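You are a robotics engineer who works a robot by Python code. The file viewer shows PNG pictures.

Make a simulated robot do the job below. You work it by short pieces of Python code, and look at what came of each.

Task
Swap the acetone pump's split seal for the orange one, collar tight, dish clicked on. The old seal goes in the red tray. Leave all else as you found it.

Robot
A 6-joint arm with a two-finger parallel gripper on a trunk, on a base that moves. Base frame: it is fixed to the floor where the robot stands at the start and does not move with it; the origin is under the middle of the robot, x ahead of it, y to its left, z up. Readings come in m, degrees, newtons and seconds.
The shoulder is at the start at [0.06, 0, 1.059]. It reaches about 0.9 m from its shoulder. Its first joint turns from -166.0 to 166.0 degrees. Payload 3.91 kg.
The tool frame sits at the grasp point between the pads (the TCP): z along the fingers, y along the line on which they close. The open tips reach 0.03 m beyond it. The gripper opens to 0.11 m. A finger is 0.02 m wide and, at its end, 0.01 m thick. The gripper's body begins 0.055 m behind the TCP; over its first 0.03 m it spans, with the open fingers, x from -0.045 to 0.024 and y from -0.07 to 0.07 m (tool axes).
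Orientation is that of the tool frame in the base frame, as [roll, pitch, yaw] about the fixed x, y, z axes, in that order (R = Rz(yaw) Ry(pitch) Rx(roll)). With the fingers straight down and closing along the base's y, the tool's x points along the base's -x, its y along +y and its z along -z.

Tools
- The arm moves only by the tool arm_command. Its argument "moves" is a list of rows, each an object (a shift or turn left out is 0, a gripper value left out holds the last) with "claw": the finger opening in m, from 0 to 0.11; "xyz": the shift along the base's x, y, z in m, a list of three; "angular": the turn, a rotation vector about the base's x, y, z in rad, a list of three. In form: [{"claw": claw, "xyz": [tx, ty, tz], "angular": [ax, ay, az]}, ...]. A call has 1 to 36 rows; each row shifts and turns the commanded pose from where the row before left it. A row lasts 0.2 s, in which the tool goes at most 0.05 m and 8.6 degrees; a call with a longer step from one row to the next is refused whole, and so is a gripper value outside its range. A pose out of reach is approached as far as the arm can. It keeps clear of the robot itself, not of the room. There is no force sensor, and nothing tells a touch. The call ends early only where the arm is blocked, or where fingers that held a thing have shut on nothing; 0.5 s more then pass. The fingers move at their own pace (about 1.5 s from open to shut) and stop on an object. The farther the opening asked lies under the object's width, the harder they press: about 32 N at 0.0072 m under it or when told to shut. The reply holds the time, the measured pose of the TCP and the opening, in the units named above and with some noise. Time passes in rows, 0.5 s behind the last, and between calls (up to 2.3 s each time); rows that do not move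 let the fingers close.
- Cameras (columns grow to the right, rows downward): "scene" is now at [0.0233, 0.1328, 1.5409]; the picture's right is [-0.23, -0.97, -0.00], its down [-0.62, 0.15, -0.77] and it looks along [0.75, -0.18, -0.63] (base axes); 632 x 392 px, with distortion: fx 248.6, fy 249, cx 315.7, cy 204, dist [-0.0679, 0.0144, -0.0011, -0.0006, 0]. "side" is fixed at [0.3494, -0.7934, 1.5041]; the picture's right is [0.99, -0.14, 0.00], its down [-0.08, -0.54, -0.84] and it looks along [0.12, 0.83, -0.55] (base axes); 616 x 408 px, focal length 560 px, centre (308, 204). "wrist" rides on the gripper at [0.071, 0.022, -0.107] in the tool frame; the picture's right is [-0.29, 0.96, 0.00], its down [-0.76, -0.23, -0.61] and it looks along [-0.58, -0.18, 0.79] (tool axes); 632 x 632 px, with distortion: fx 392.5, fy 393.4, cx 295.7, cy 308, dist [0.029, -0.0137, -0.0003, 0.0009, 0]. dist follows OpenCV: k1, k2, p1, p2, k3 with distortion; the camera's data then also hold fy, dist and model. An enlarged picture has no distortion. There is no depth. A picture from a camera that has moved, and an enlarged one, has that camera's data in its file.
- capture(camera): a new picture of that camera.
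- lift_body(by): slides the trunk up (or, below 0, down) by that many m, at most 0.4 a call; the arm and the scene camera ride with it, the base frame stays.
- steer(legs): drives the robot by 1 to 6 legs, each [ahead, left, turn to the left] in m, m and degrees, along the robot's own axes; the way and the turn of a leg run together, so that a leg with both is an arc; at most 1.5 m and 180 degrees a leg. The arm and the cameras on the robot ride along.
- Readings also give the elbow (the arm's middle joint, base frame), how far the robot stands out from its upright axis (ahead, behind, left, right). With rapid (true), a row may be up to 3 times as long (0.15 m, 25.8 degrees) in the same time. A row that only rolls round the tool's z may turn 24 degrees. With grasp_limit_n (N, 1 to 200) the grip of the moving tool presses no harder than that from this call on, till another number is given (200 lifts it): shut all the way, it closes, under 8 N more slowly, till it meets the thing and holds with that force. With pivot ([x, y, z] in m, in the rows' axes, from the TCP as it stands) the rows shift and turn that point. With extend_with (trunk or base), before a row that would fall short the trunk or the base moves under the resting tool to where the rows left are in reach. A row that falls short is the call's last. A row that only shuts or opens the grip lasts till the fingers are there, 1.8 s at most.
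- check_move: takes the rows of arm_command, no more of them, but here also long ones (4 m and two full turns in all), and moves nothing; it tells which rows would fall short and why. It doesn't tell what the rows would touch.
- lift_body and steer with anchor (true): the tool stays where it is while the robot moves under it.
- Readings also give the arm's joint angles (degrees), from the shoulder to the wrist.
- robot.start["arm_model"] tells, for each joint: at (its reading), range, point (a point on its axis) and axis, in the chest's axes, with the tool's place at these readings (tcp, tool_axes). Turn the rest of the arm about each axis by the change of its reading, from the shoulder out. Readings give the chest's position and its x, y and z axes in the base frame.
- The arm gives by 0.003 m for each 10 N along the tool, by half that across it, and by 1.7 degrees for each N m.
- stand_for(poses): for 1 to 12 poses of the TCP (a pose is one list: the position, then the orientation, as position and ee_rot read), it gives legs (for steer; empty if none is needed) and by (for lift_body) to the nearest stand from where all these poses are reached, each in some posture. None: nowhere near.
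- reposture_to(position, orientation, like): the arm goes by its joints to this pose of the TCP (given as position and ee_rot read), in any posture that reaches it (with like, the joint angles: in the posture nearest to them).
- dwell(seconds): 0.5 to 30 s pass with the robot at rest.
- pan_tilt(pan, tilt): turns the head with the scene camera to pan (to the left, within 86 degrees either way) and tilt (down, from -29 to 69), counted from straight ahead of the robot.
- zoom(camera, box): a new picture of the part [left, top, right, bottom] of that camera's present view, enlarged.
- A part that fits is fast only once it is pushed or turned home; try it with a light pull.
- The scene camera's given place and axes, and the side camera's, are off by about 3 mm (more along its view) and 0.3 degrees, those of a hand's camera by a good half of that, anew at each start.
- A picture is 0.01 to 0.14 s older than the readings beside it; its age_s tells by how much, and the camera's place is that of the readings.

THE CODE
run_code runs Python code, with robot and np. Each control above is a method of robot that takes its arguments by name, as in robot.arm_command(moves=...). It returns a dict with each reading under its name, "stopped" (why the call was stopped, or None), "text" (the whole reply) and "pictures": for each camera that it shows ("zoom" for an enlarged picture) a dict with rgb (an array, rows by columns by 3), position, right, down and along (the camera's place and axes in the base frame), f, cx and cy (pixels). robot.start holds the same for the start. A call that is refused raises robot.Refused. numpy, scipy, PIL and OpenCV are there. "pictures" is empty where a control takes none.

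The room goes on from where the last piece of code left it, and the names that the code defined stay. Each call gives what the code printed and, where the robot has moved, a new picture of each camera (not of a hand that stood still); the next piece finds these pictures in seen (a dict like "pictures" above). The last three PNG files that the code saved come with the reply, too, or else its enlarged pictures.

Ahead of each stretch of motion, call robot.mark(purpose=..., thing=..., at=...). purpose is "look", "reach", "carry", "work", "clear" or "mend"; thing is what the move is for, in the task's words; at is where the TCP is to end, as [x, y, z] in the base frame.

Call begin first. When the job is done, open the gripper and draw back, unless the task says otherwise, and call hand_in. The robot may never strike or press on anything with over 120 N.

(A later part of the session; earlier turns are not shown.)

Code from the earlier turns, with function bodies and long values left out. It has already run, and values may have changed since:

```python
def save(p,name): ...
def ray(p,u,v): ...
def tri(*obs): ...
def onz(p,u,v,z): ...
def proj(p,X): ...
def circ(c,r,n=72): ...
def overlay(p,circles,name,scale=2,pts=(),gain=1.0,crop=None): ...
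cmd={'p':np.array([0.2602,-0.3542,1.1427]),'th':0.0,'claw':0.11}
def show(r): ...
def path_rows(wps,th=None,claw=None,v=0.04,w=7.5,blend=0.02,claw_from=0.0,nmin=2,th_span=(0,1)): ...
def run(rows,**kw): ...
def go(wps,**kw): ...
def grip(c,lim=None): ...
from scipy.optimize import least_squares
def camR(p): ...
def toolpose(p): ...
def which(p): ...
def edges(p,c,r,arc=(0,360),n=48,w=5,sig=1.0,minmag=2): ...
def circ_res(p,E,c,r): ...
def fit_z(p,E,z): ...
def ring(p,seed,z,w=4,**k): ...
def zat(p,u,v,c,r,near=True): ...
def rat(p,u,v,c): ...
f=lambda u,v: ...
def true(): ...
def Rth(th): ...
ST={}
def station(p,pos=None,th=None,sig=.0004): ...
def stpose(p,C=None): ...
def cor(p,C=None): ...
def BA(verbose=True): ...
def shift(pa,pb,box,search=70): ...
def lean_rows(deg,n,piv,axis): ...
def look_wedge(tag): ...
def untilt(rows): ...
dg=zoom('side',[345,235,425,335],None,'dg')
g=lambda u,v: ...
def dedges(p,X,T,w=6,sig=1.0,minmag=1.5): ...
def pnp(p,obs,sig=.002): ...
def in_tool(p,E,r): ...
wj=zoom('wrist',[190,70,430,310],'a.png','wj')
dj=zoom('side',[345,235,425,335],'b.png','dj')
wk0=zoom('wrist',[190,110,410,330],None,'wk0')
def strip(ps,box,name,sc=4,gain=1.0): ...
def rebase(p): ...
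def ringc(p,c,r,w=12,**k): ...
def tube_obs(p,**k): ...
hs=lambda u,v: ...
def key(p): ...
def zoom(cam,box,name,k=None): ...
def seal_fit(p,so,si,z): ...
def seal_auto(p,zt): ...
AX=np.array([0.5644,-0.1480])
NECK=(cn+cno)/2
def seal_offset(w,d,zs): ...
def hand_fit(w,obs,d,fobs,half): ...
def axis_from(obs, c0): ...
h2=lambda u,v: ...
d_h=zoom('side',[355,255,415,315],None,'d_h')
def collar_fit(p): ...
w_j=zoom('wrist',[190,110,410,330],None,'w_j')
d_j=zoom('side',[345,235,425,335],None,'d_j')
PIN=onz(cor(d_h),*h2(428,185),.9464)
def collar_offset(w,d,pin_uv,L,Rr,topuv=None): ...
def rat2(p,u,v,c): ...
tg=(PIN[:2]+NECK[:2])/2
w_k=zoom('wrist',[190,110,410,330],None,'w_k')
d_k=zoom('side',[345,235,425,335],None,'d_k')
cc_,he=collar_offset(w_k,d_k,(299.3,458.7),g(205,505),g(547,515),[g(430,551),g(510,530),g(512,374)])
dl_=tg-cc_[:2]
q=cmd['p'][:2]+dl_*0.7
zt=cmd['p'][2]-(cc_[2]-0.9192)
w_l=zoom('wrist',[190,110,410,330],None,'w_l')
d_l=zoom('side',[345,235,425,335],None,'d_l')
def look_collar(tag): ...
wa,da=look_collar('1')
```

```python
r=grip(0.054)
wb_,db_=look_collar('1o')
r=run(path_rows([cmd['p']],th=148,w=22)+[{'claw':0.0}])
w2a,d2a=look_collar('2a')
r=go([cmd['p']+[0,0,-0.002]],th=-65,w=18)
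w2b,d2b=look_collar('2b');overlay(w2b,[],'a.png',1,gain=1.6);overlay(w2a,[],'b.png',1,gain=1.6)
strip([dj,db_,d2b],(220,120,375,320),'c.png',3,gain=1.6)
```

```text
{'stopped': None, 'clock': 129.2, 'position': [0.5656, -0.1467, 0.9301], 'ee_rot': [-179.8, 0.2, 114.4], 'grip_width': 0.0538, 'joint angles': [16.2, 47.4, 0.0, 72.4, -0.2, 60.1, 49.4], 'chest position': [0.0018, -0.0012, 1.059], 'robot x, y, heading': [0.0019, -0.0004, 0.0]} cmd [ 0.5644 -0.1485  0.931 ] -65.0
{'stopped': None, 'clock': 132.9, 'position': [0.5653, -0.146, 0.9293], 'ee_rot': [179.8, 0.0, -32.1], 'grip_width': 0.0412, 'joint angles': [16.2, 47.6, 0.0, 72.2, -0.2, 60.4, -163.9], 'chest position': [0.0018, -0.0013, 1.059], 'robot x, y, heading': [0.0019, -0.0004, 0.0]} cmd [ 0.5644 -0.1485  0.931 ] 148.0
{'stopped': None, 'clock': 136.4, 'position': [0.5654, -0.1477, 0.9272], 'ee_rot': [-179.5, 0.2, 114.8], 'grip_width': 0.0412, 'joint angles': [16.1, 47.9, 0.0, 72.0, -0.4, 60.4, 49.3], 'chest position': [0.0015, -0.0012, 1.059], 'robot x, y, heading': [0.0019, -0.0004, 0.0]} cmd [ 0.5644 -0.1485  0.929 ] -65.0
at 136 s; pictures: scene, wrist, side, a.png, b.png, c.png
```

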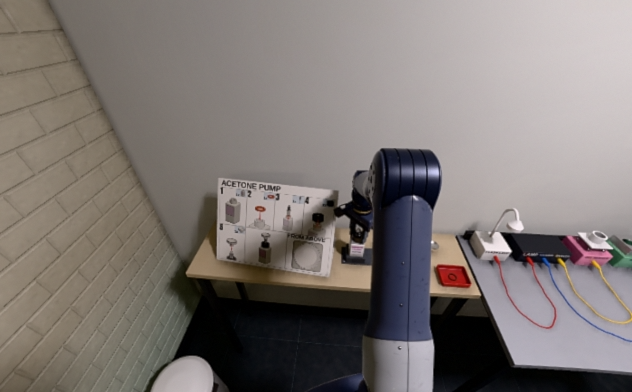

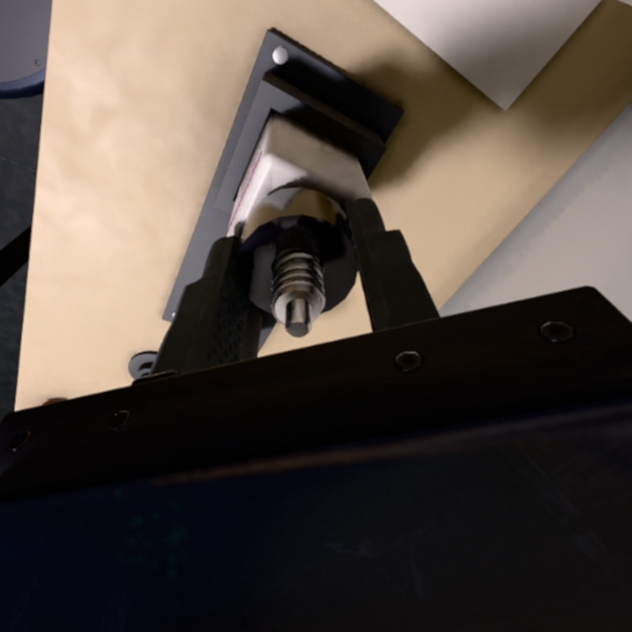

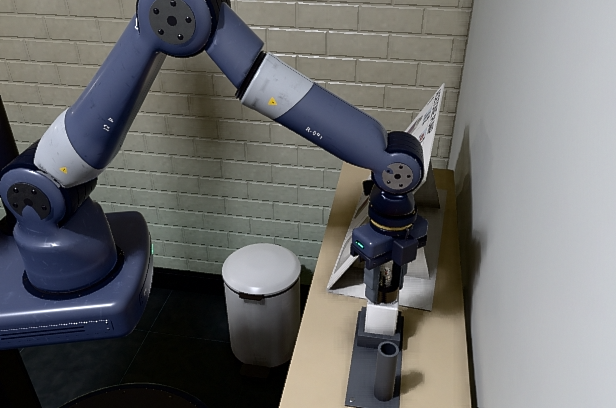

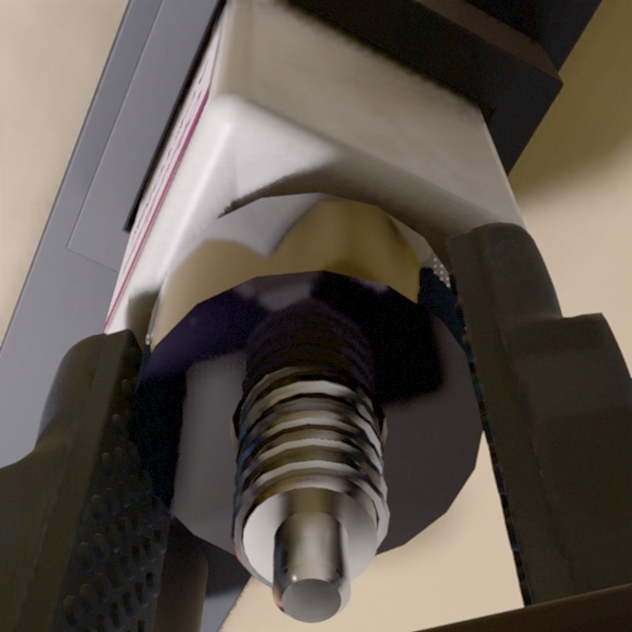

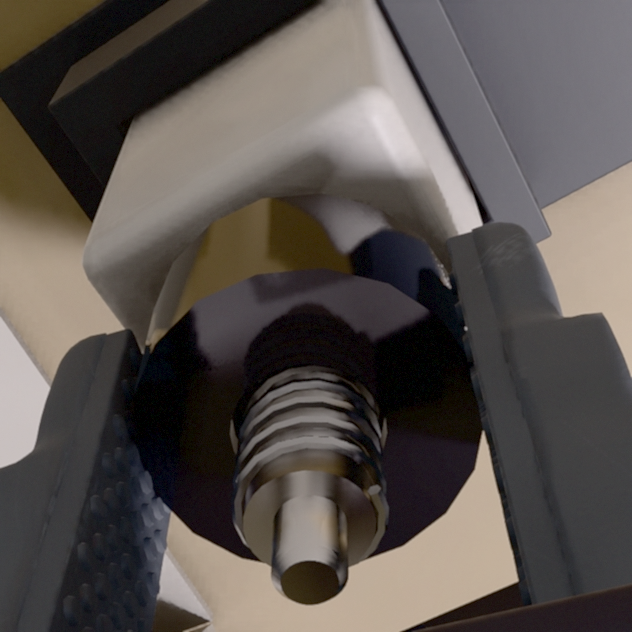

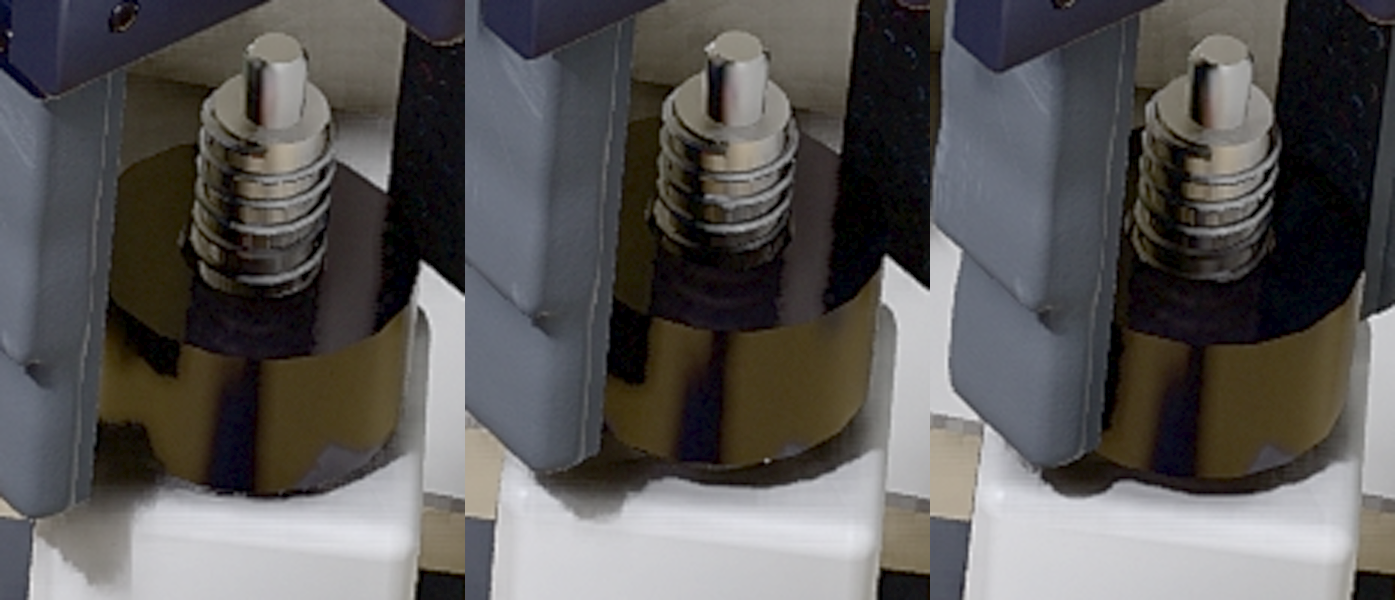

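```python
cmd['p']=cmd['p']+[0.001,0.0008,-0.0015]
r=run([{'claw':0.054}]+path_rows([[0.5644,-0.1478,cmd['p'][2]+0.0007]],th=148,w=22)+[{'claw':0.0}])
w3a,d3a=look_collar('3a')
r=go([cmd['p']+[0,0,-0.0019]],th=-65,w=16)
w3b,d3b=look_collar('3b');overlay(w3b,[],'a.png',1,gain=1.6);overlay(w3a,[],'b.png',1,gain=1.6)
strip([dj,d2b,d3b],(220,120,375,320),'c.png',3,gain=1.6)
```

```text
{'stopped': None, 'clock': 140.6, 'position': [0.5629, -0.1471, 0.927], 'ee_rot': [180.0, 0.3, -32.2], 'grip_width': 0.0409, 'joint angles': [16.3, 47.6, 0.0, 72.4, 0.0, 60.2, -164.2], 'chest position': [0.0018, -0.0012, 1.059], 'robot x, y, heading': [0.0019, -0.0004, 0.0]} cmd [ 0.5644 -0.1478  0.9282] 148.0
{'stopped': None, 'clock': 144.3, 'position': [0.5647, -0.1465, 0.9252], 'ee_rot': [-179.8, 0.0, 114.8], 'grip_width': 0.0408, 'joint angles': [16.3, 47.7, 0.0, 72.5, -0.1, 59.8, 49.1], 'chest position': [0.0018, -0.0013, 1.059], 'robot x, y, heading': [0.0019, -0.0004, 0.0]} cmd [ 0.5644 -0.1478  0.9263] -65.0
at 144 s; pictures: scene, wrist, side, a.png, b.png, c.png
```

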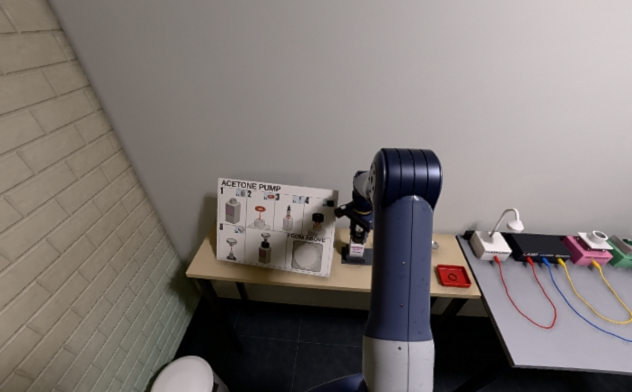

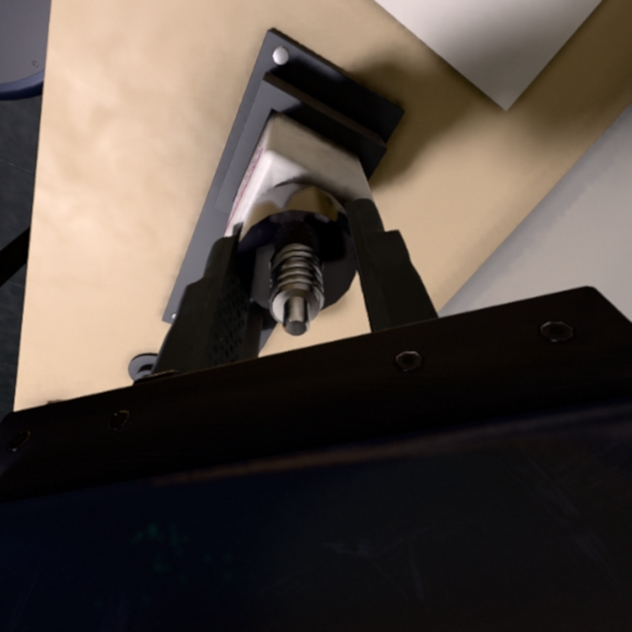

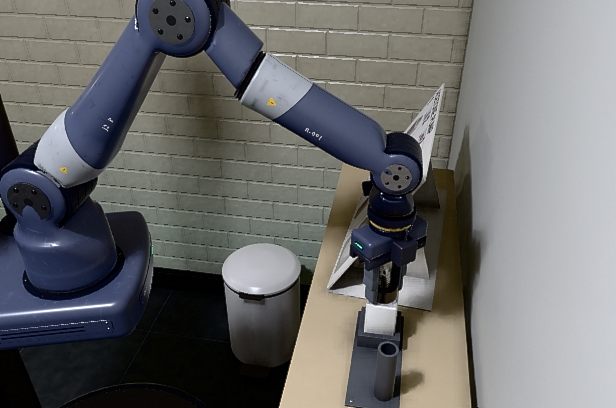

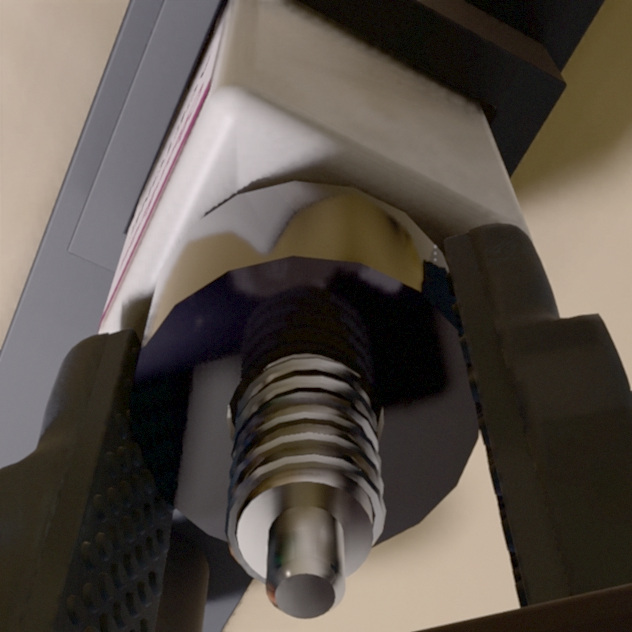

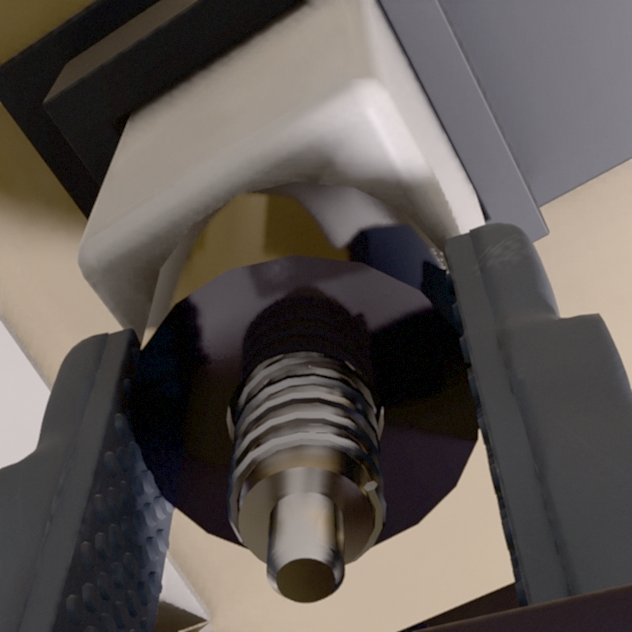

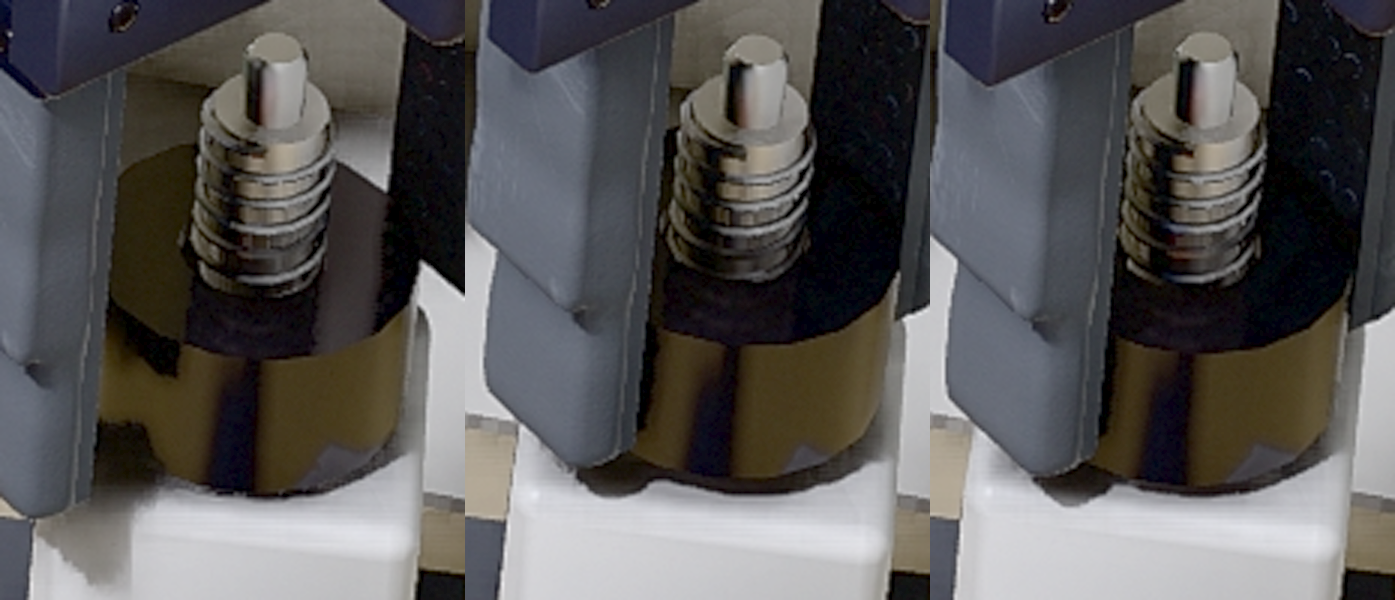

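```python
def facet(p,N=18):
    t,R=stpose(p);pc=cor(p);th=ST[key(p)]['th'];a0=163+th
    import io,contextlib
    with contextlib.redirect_stdout(io.StringIO()): c=collar_fit(p)[1]
    E=np.r_[edges(pc,c,.0213,arc=(a0-50,a0+50),n=100,w=4),edges(pc,c,.0213,arc=(a0+95,a0+265),n=170,w=4)]
    e=circ_res(pc,E,c,.0213);X=np.array([(lambda o,d:o+d*(c[2]-o[2])/d[2])(*ray(pc,*q)) for q in E]);ph=np.arctan2(X[:,1]-c[1],X[:,0]-c[0])-np.radians(th)
    out=[]
    for n in ([N] if N else range(14,26)):
        A=np.c_[np.cos(n*ph),np.sin(n*ph),np.ones_like(ph),np.cos(ph),np.sin(ph),np.cos(2*ph),np.sin(2*ph)]
        s=least_squares(lambda x:A@x-e,np.zeros(7),loss='cauchy',f_scale=.5).x;out.append((n,round(float(np.degrees(np.arctan2(s[1],s[0]))/n),2),round(float(np.hypot(s[0],s[1])),2)))
    return max(out,key=lambda o:o[2])
print(facet(w3a,0),facet(w3b,0));NF=facet(w3a,0)[0]
r=run([{'claw':0.054}]+path_rows([[0.5644,-0.1480,cmd['p'][2]+0.0003]],th=148,w=22)+[{'claw':0.0}])
w4a,d4a=look_collar('4a');print(facet(w4a,NF))
r=go([cmd['p']+[0,0,-0.0006]],th=78,w=12)
w4b,d4b=look_collar('4b');print(facet(w4b,NF));overlay(w4b,[],'a.png',1,gain=1.6)
strip([dg,d4b],(220,120,375,320),'c.png',4,gain=1.6)
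```

```text
(18, -3.79, 0.99) (18, -3.26, 0.96)
{'stopped': None, 'clock': 148.5, 'position': [0.5648, -0.1466, 0.9255], 'ee_rot': [179.8, 0.2, -31.9], 'grip_width': 0.0404, 'joint angles': [16.3, 47.8, 0.0, 72.4, -0.2, 60.1, -164.3], 'chest position': [0.0018, -0.0012, 1.059], 'robot x, y, heading': [0.0019, -0.0004, 0.0]} cmd [ 0.5644 -0.148   0.9266] 148.0
(18, 3.73, 0.95)
{'stopped': None, 'clock': 150.8, 'position': [0.5645, -0.1473, 0.9252], 'ee_rot': [-179.9, 0.1, -102.1], 'grip_width': 0.0404, 'joint angles': [16.4, 47.6, 0.0, 72.7, 0.0, 59.6, -94.3], 'chest position': [0.0015, -0.0012, 1.0591], 'robot x, y, heading': [0.0019, -0.0004, 0.0]} cmd [ 0.5644 -0.148   0.926 ] 78.0
(18, 3.76, 0.93)
at 151 s; pictures: scene, wrist, side, a.png, c.png
```

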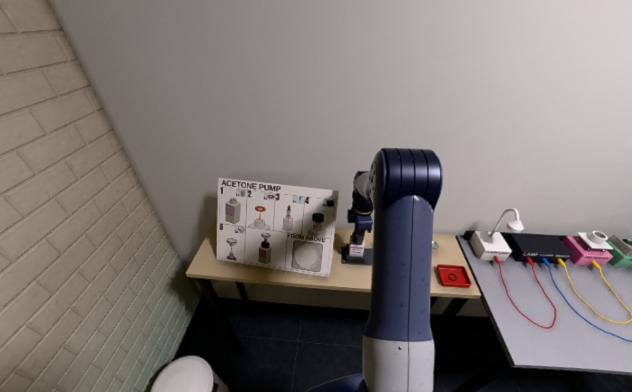

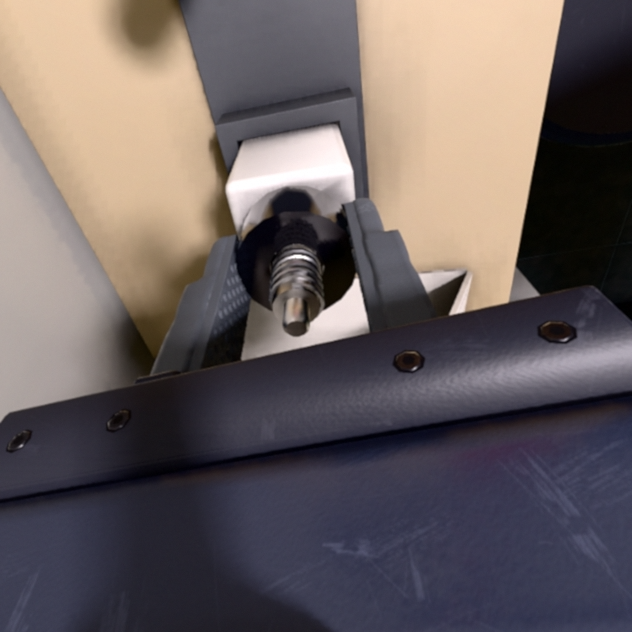

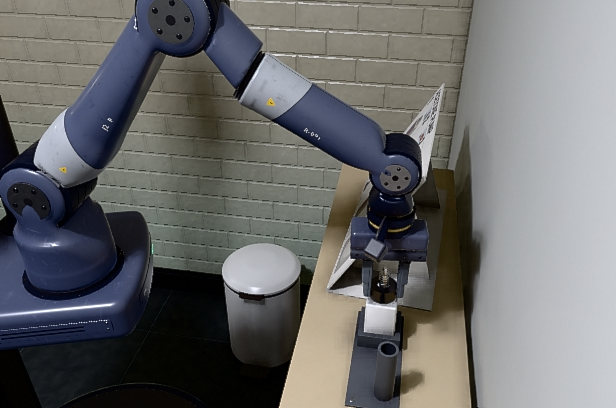

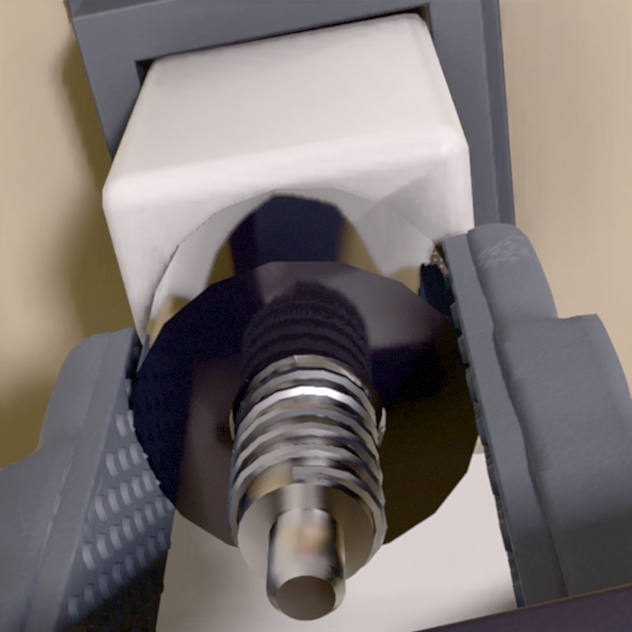

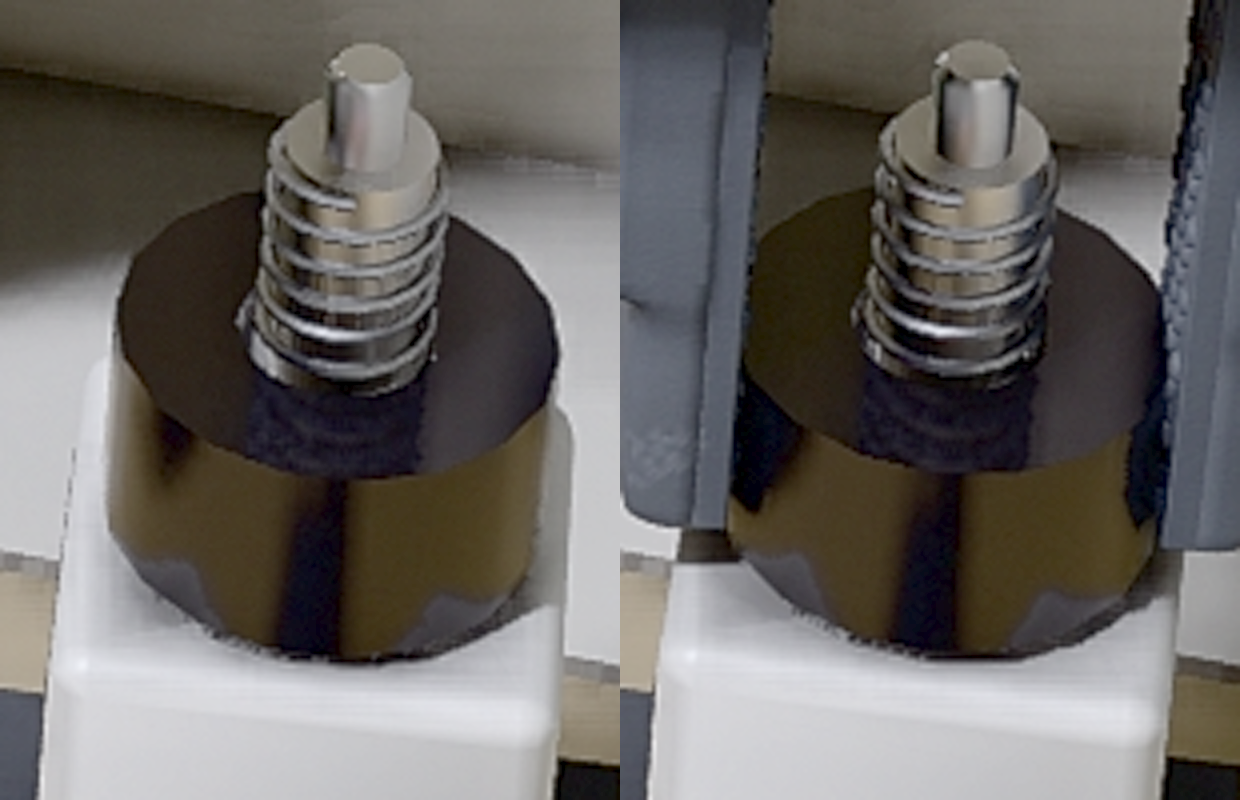

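```python
ph0=facet(w4b,NF)[1]
for i in range(8):
    r=go([cmd['p']+[0,0,-0.0001]],th=cmd['th']-10,w=7)
    w5,d5_=look_collar('5');ph=facet(w5,NF);slip=(ph[1]-ph0+5)%20-5;lag=(r['ee_rot'][2]-180-cmd['th']+180)%360-180
    print('   slip',round(slip,2),'lag',round(lag,2),ph)
    if slip>2 or lag>1.2 or r['stopped']:break
overlay(w5,[],'a.png',1,gain=1.6);strip([dg,d5_],(220,120,375,320),'c.png',4,gain=1.6)
```

```text
{'stopped': None, 'clock': 151.6, 'position': [0.5639, -0.1474, 0.925], 'ee_rot': [179.8, 0.0, -112.2], 'grip_width': 0.0404, 'joint angles': [16.3, 47.9, 0.0, 72.3, 0.0, 60.1, -84.3], 'chest position': [0.0016, -0.0013, 1.059], 'robot x, y, heading': [0.0019, -0.0004, 0.0]} cmd [ 0.5644 -0.148   0.9259] 68.0
   slip 0.15 lag -0.2 (18, 3.91, 0.95)
{'stopped': None, 'clock': 152.3, 'position': [0.5636, -0.1472, 0.9249], 'ee_rot': [179.9, -0.2, -121.8], 'grip_width': 0.0404, 'joint angles': [16.3, 47.8, 0.0, 72.5, -0.1, 59.9, -74.5], 'chest position': [0.0016, -0.0013, 1.059], 'robot x, y, heading': [0.0019, -0.0004, 0.0]} cmd [ 0.5644 -0.148   0.9258] 58.0
   slip -0.06 lag 0.2 (18, 3.7, 0.93)
{'stopped': None, 'clock': 153.0, 'position': [0.5637, -0.1471, 0.9249], 'ee_rot': [179.8, -0.2, -131.0], 'grip_width': 0.0404, 'joint angles': [16.3, 47.8, 0.0, 72.4, 0.0, 60.0, -65.4], 'chest position': [0.0016, -0.0013, 1.0589], 'robot x, y, heading': [0.0019, -0.0004, 0.0]} cmd [ 0.5644 -0.148   0.9257] 48.0
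   slip 0.33 lag 1.0 (18, 4.09, 0.94)
{'stopped': None, 'clock': 153.7, 'position': [0.5648, -0.1475, 0.9258], 'ee_rot': [179.9, -0.1, -140.8], 'grip_width': 0.0412, 'joint angles': [16.3, 47.8, 0.0, 72.4, 0.0, 59.9, -55.4], 'chest position': [0.0016, -0.0011, 1.059], 'robot x, y, heading': [0.0019, -0.0004, 0.0]} cmd [ 0.5644 -0.148   0.9256] 38.0
   slip 5.49 lag 1.2 (18, 9.25, 1.01)
at 154 s; pictures: scene, wrist, side, a.png, c.png
```

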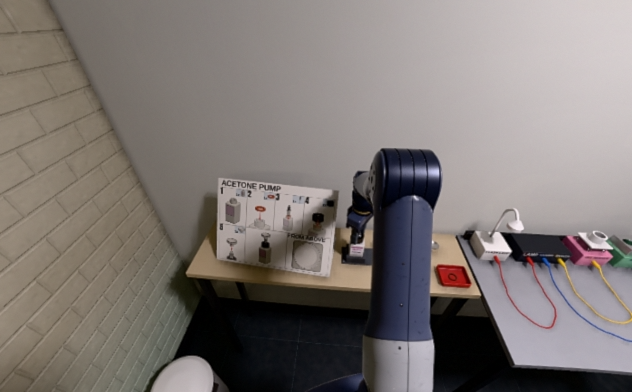

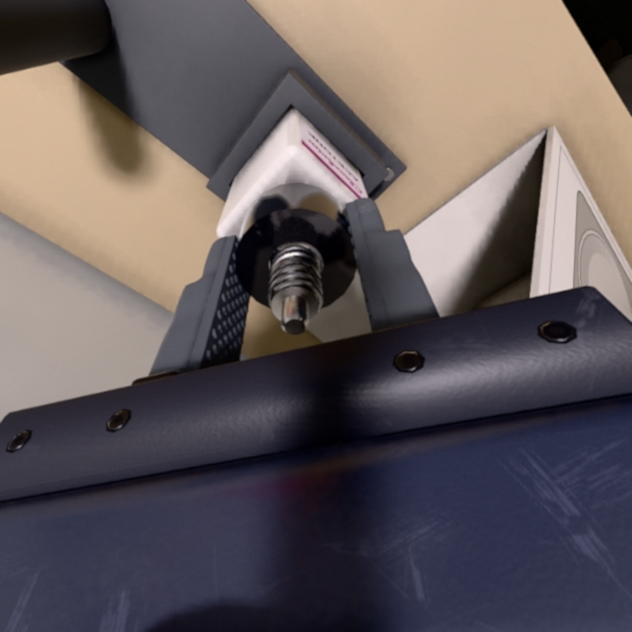

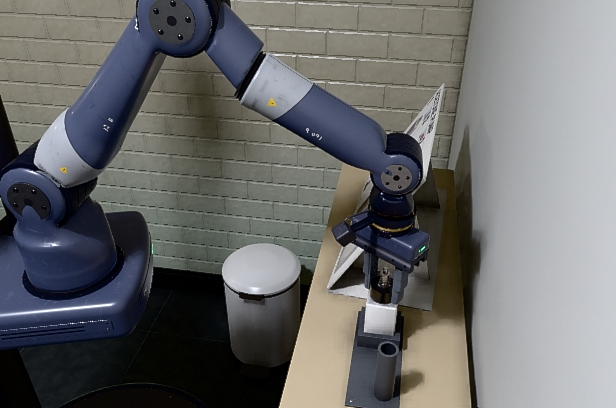

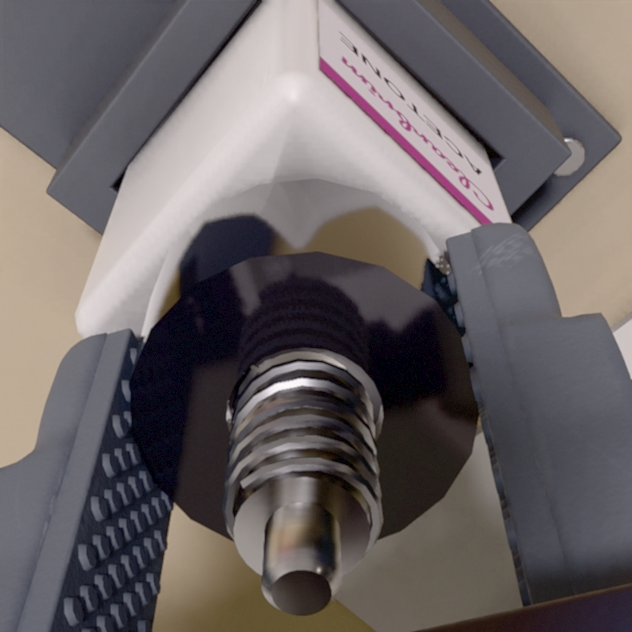

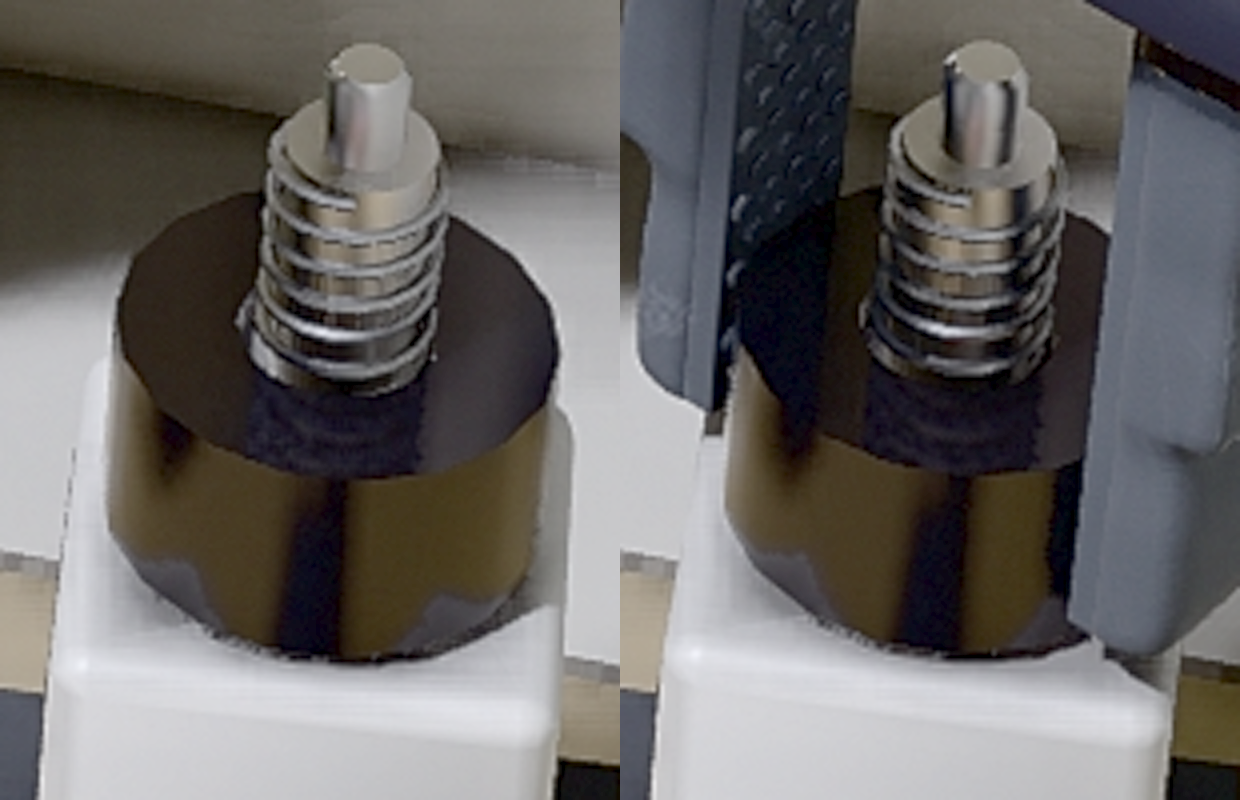

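```python
print('original phase',[(facet(p,NF)[1]+ST[key(p)]['th'])%20 for p in(wj,wk0)],'now',(ph[1]+39.2)%20)
r=go([cmd['p']],th=30,w=4)
w6,d6=look_collar('6');ph2=facet(w6,NF);yaw=r['ee_rot'][2]+180;print(ph2,yaw,(ph2[1]+yaw)%20)
overlay(w6,[],'a.png',1,gain=1.6);strip([dg,d6],(220,120,375,320),'c.png',4,gain=1.6)
```

```text
original phase [12.189999999999998, 12.209999999999994] now 8.450000000000003
{'stopped': None, 'clock': 154.6, 'position': [0.5626, -0.1465, 0.9254], 'ee_rot': [179.9, -0.1, -148.9], 'grip_width': 0.0421, 'joint angles': [16.3, 47.8, 0.0, 72.5, 0.0, 59.8, -47.4], 'chest position': [0.0017, -0.0013, 1.059], 'robot x, y, heading': [0.0019, -0.0004, 0.0]} cmd [ 0.5644 -0.148   0.9256] 30.0
(18, -3.36, 0.7) 31.099999999999994 7.739999999999995
at 155 s; pictures: scene, wrist, side, a.png, c.png
```

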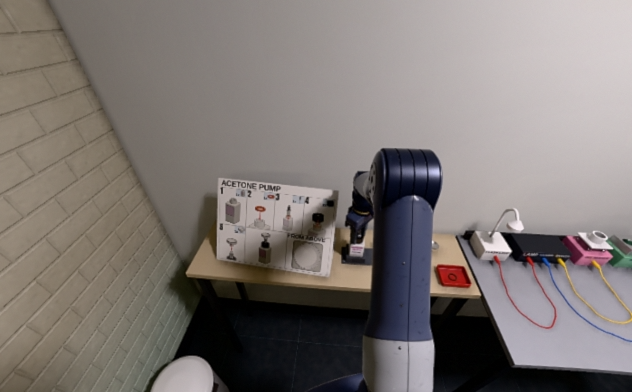

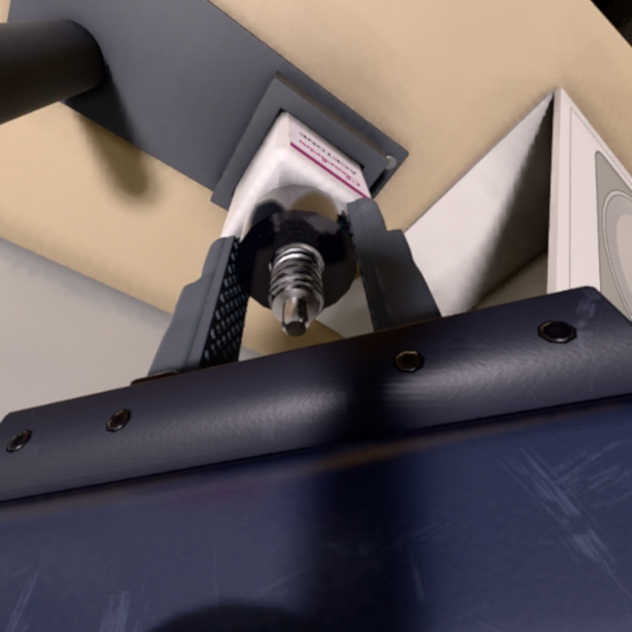

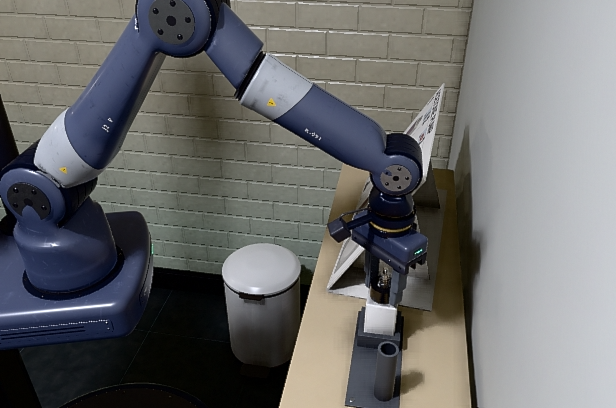

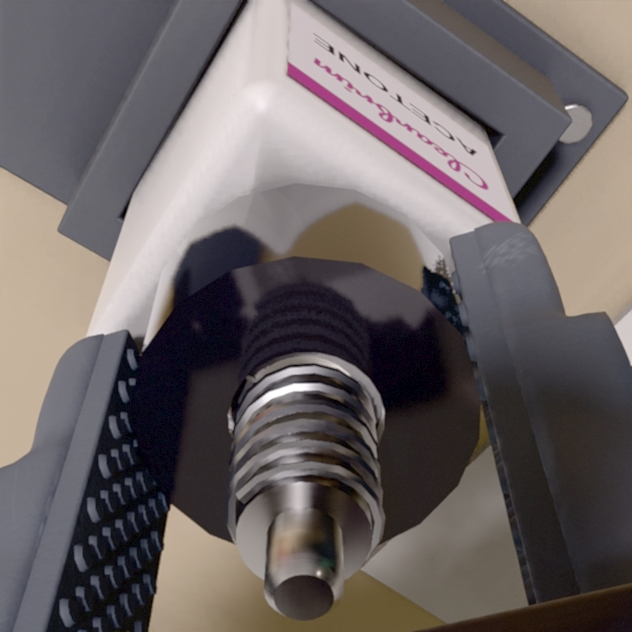

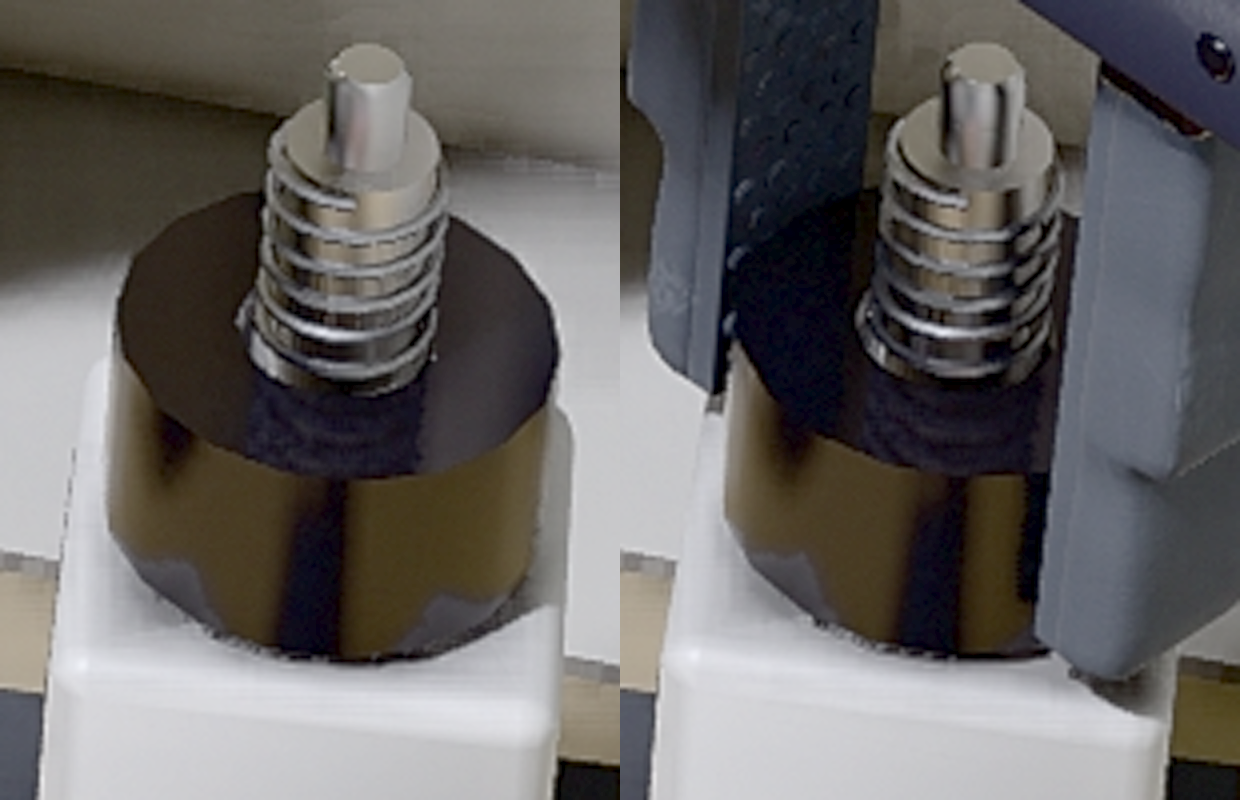

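```python
robot.mark(purpose='clear',thing='collar',at=[*AX,1.0])
r=grip(0.062)
w7,d7=look_collar('7');print(facet(w7,NF),r['ee_rot']);d_m=zoom('side',[355,255,415,315],None,'d_m');overlay(cor(d_m),[],'b.png',2,gain=1.5,crop=(100,0,520,408));overlay(w7,[],'c.png',1,gain=1.5)
cmd['p']=cmd['p']+[-0.0003,0.0005,-0.0004]
DQ=np.array([0.5225,-0.4497])
robot.mark(purpose='reach',thing='dish',at=[*DQ,0.8388])
r=go([[*cmd['p'][:2],1.01],[*DQ,0.95],[*DQ,0.8388]],blend=0.03,th=20)
w_n=zoom('wrist',[190,110,410,330],'a.png','w_n')
```

```text
{'stopped': None, 'clock': 155.4, 'position': [0.5642, -0.1459, 0.925], 'ee_rot': [179.8, -0.2, -150.0], 'grip_width': 0.062, 'joint angles': [16.3, 47.9, 0.0, 72.3, 0.0, 60.0, -46.2], 'chest position': [0.0017, -0.0012, 1.059], 'robot x, y, heading': [0.0019, -0.0004, 0.0]} cmd [ 0.5644 -0.148   0.9256] 30.0
(18, -2.1, 1.01) [179.8, -0.2, -150.0]
{'stopped': None, 'clock': 159.4, 'position': [0.5202, -0.4495, 0.8393], 'ee_rot': [179.8, 0.0, -160.3], 'grip_width': 0.062, 'joint angles': [44.3, 73.3, 0.0, 37.4, 0.1, 69.4, -64.2], 'chest position': [0.0002, -0.0008, 1.0593], 'robot x, y, heading': [0.0019, -0.0004, 0.0]} cmd [ 0.5225 -0.4497  0.8388] 20.0
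at 159 s; pictures: scene, wrist, side, b.png, c.png, a.png
```

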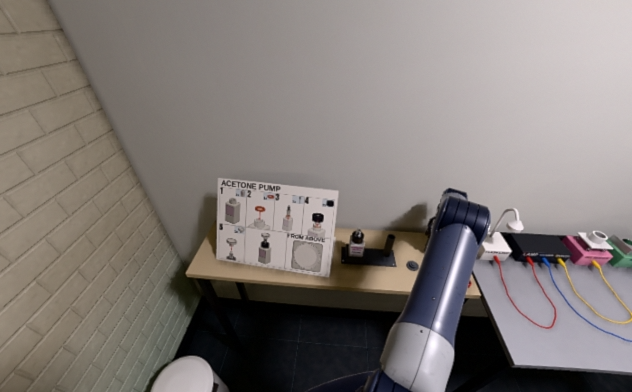

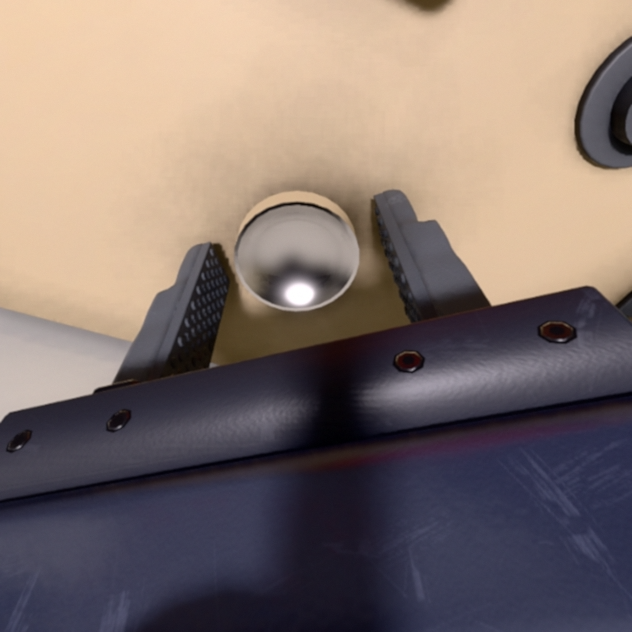

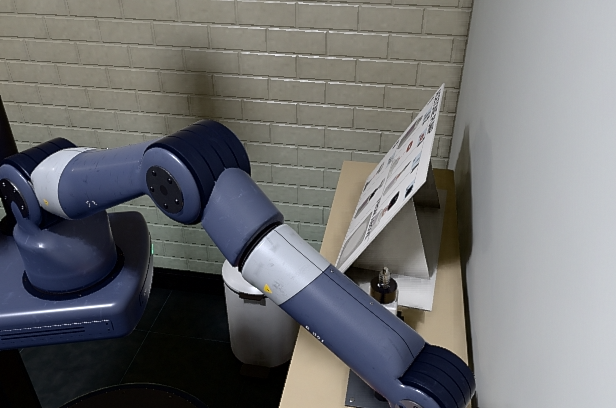

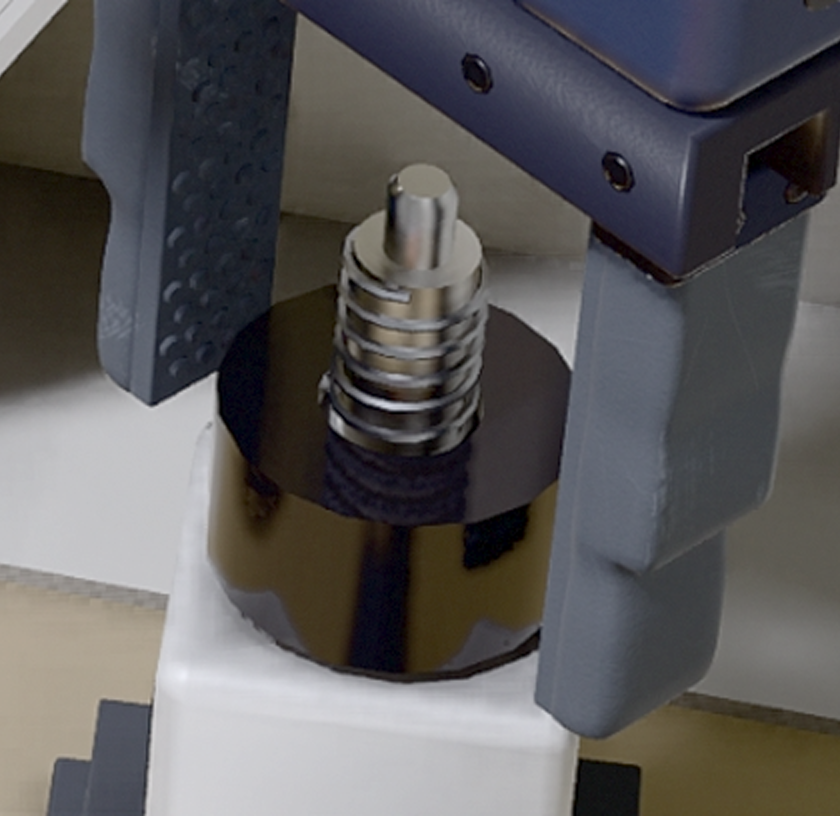

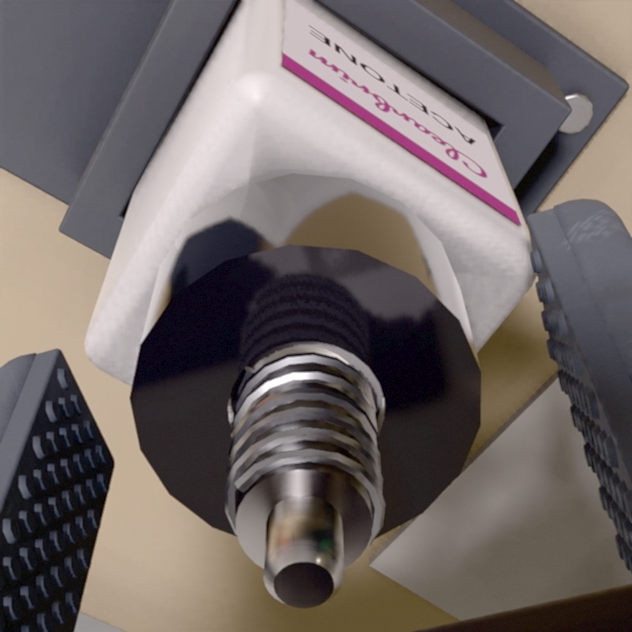

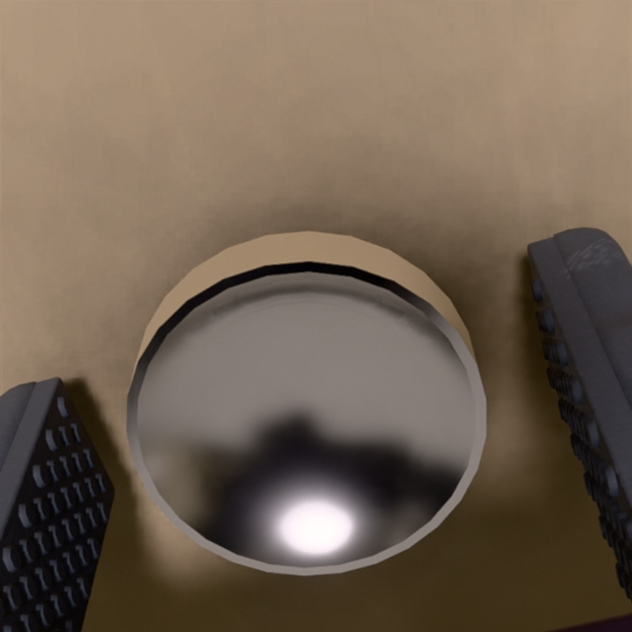

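```python
d_o=zoom('side',[355,255,415,315],None,'d_o');print('pin moved',shift(d_m,d_o,(290,78,335,135),10))
PIN=onz(cor(d_m),*h2(425,182),.9464);print('pin',PIN)
r=grip(0.0)
robot.mark(purpose='carry',thing='dish',at=[*PIN[:2],0.978])
q=PIN[:2]+[-0.0003,-0.0003]
r=go([[*DQ,0.96],[*q,1.025],[*q,0.9925]],blend=0.028,v=0.035)
w_p=zoom('wrist',[190,70,430,310],'a.png','w_p');d_p=zoom('side',[355,235,415,305],None,'d_p');overlay(cor(d_p),[],'b.png',3,gain=1.5,crop=(170,0,450,408))
s_p=zoom('scene',[338,205,378,250],None,'s_p');overlay(s_p,[],'c.png',3,gain=1.5,crop=(200,0,450,389))
```

```text
pin moved (0.49, 0.2, 0.76)
pin [ 0.5642 -0.1478  0.9464]
{'stopped': None, 'clock': 160.5, 'position': [0.5235, -0.4508, 0.8395], 'ee_rot': [179.7, 0.0, -160.3], 'grip_width': 0.0439, 'joint angles': [44.3, 73.5, 0.0, 36.9, 0.2, 69.8, -64.2], 'chest position': [0.0002, -0.0007, 1.0594], 'robot x, y, heading': [0.0019, -0.0004, 0.0]} cmd [ 0.5225 -0.4497  0.8388] 20.0
{'stopped': None, 'clock': 164.8, 'position': [0.5625, -0.1491, 0.9921], 'ee_rot': [179.9, -0.1, -160.3], 'grip_width': 0.0439, 'joint angles': [16.5, 42.3, 0.0, 69.1, 0.0, 68.6, -36.3], 'chest position': [0.002, -0.0004, 1.0594], 'robot x, y, heading': [0.0019, -0.0004, 0.0]} cmd [ 0.5639 -0.1481  0.9925] 20.0
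at 165 s; pictures: scene, wrist, side, a.png, b.png, c.png
```

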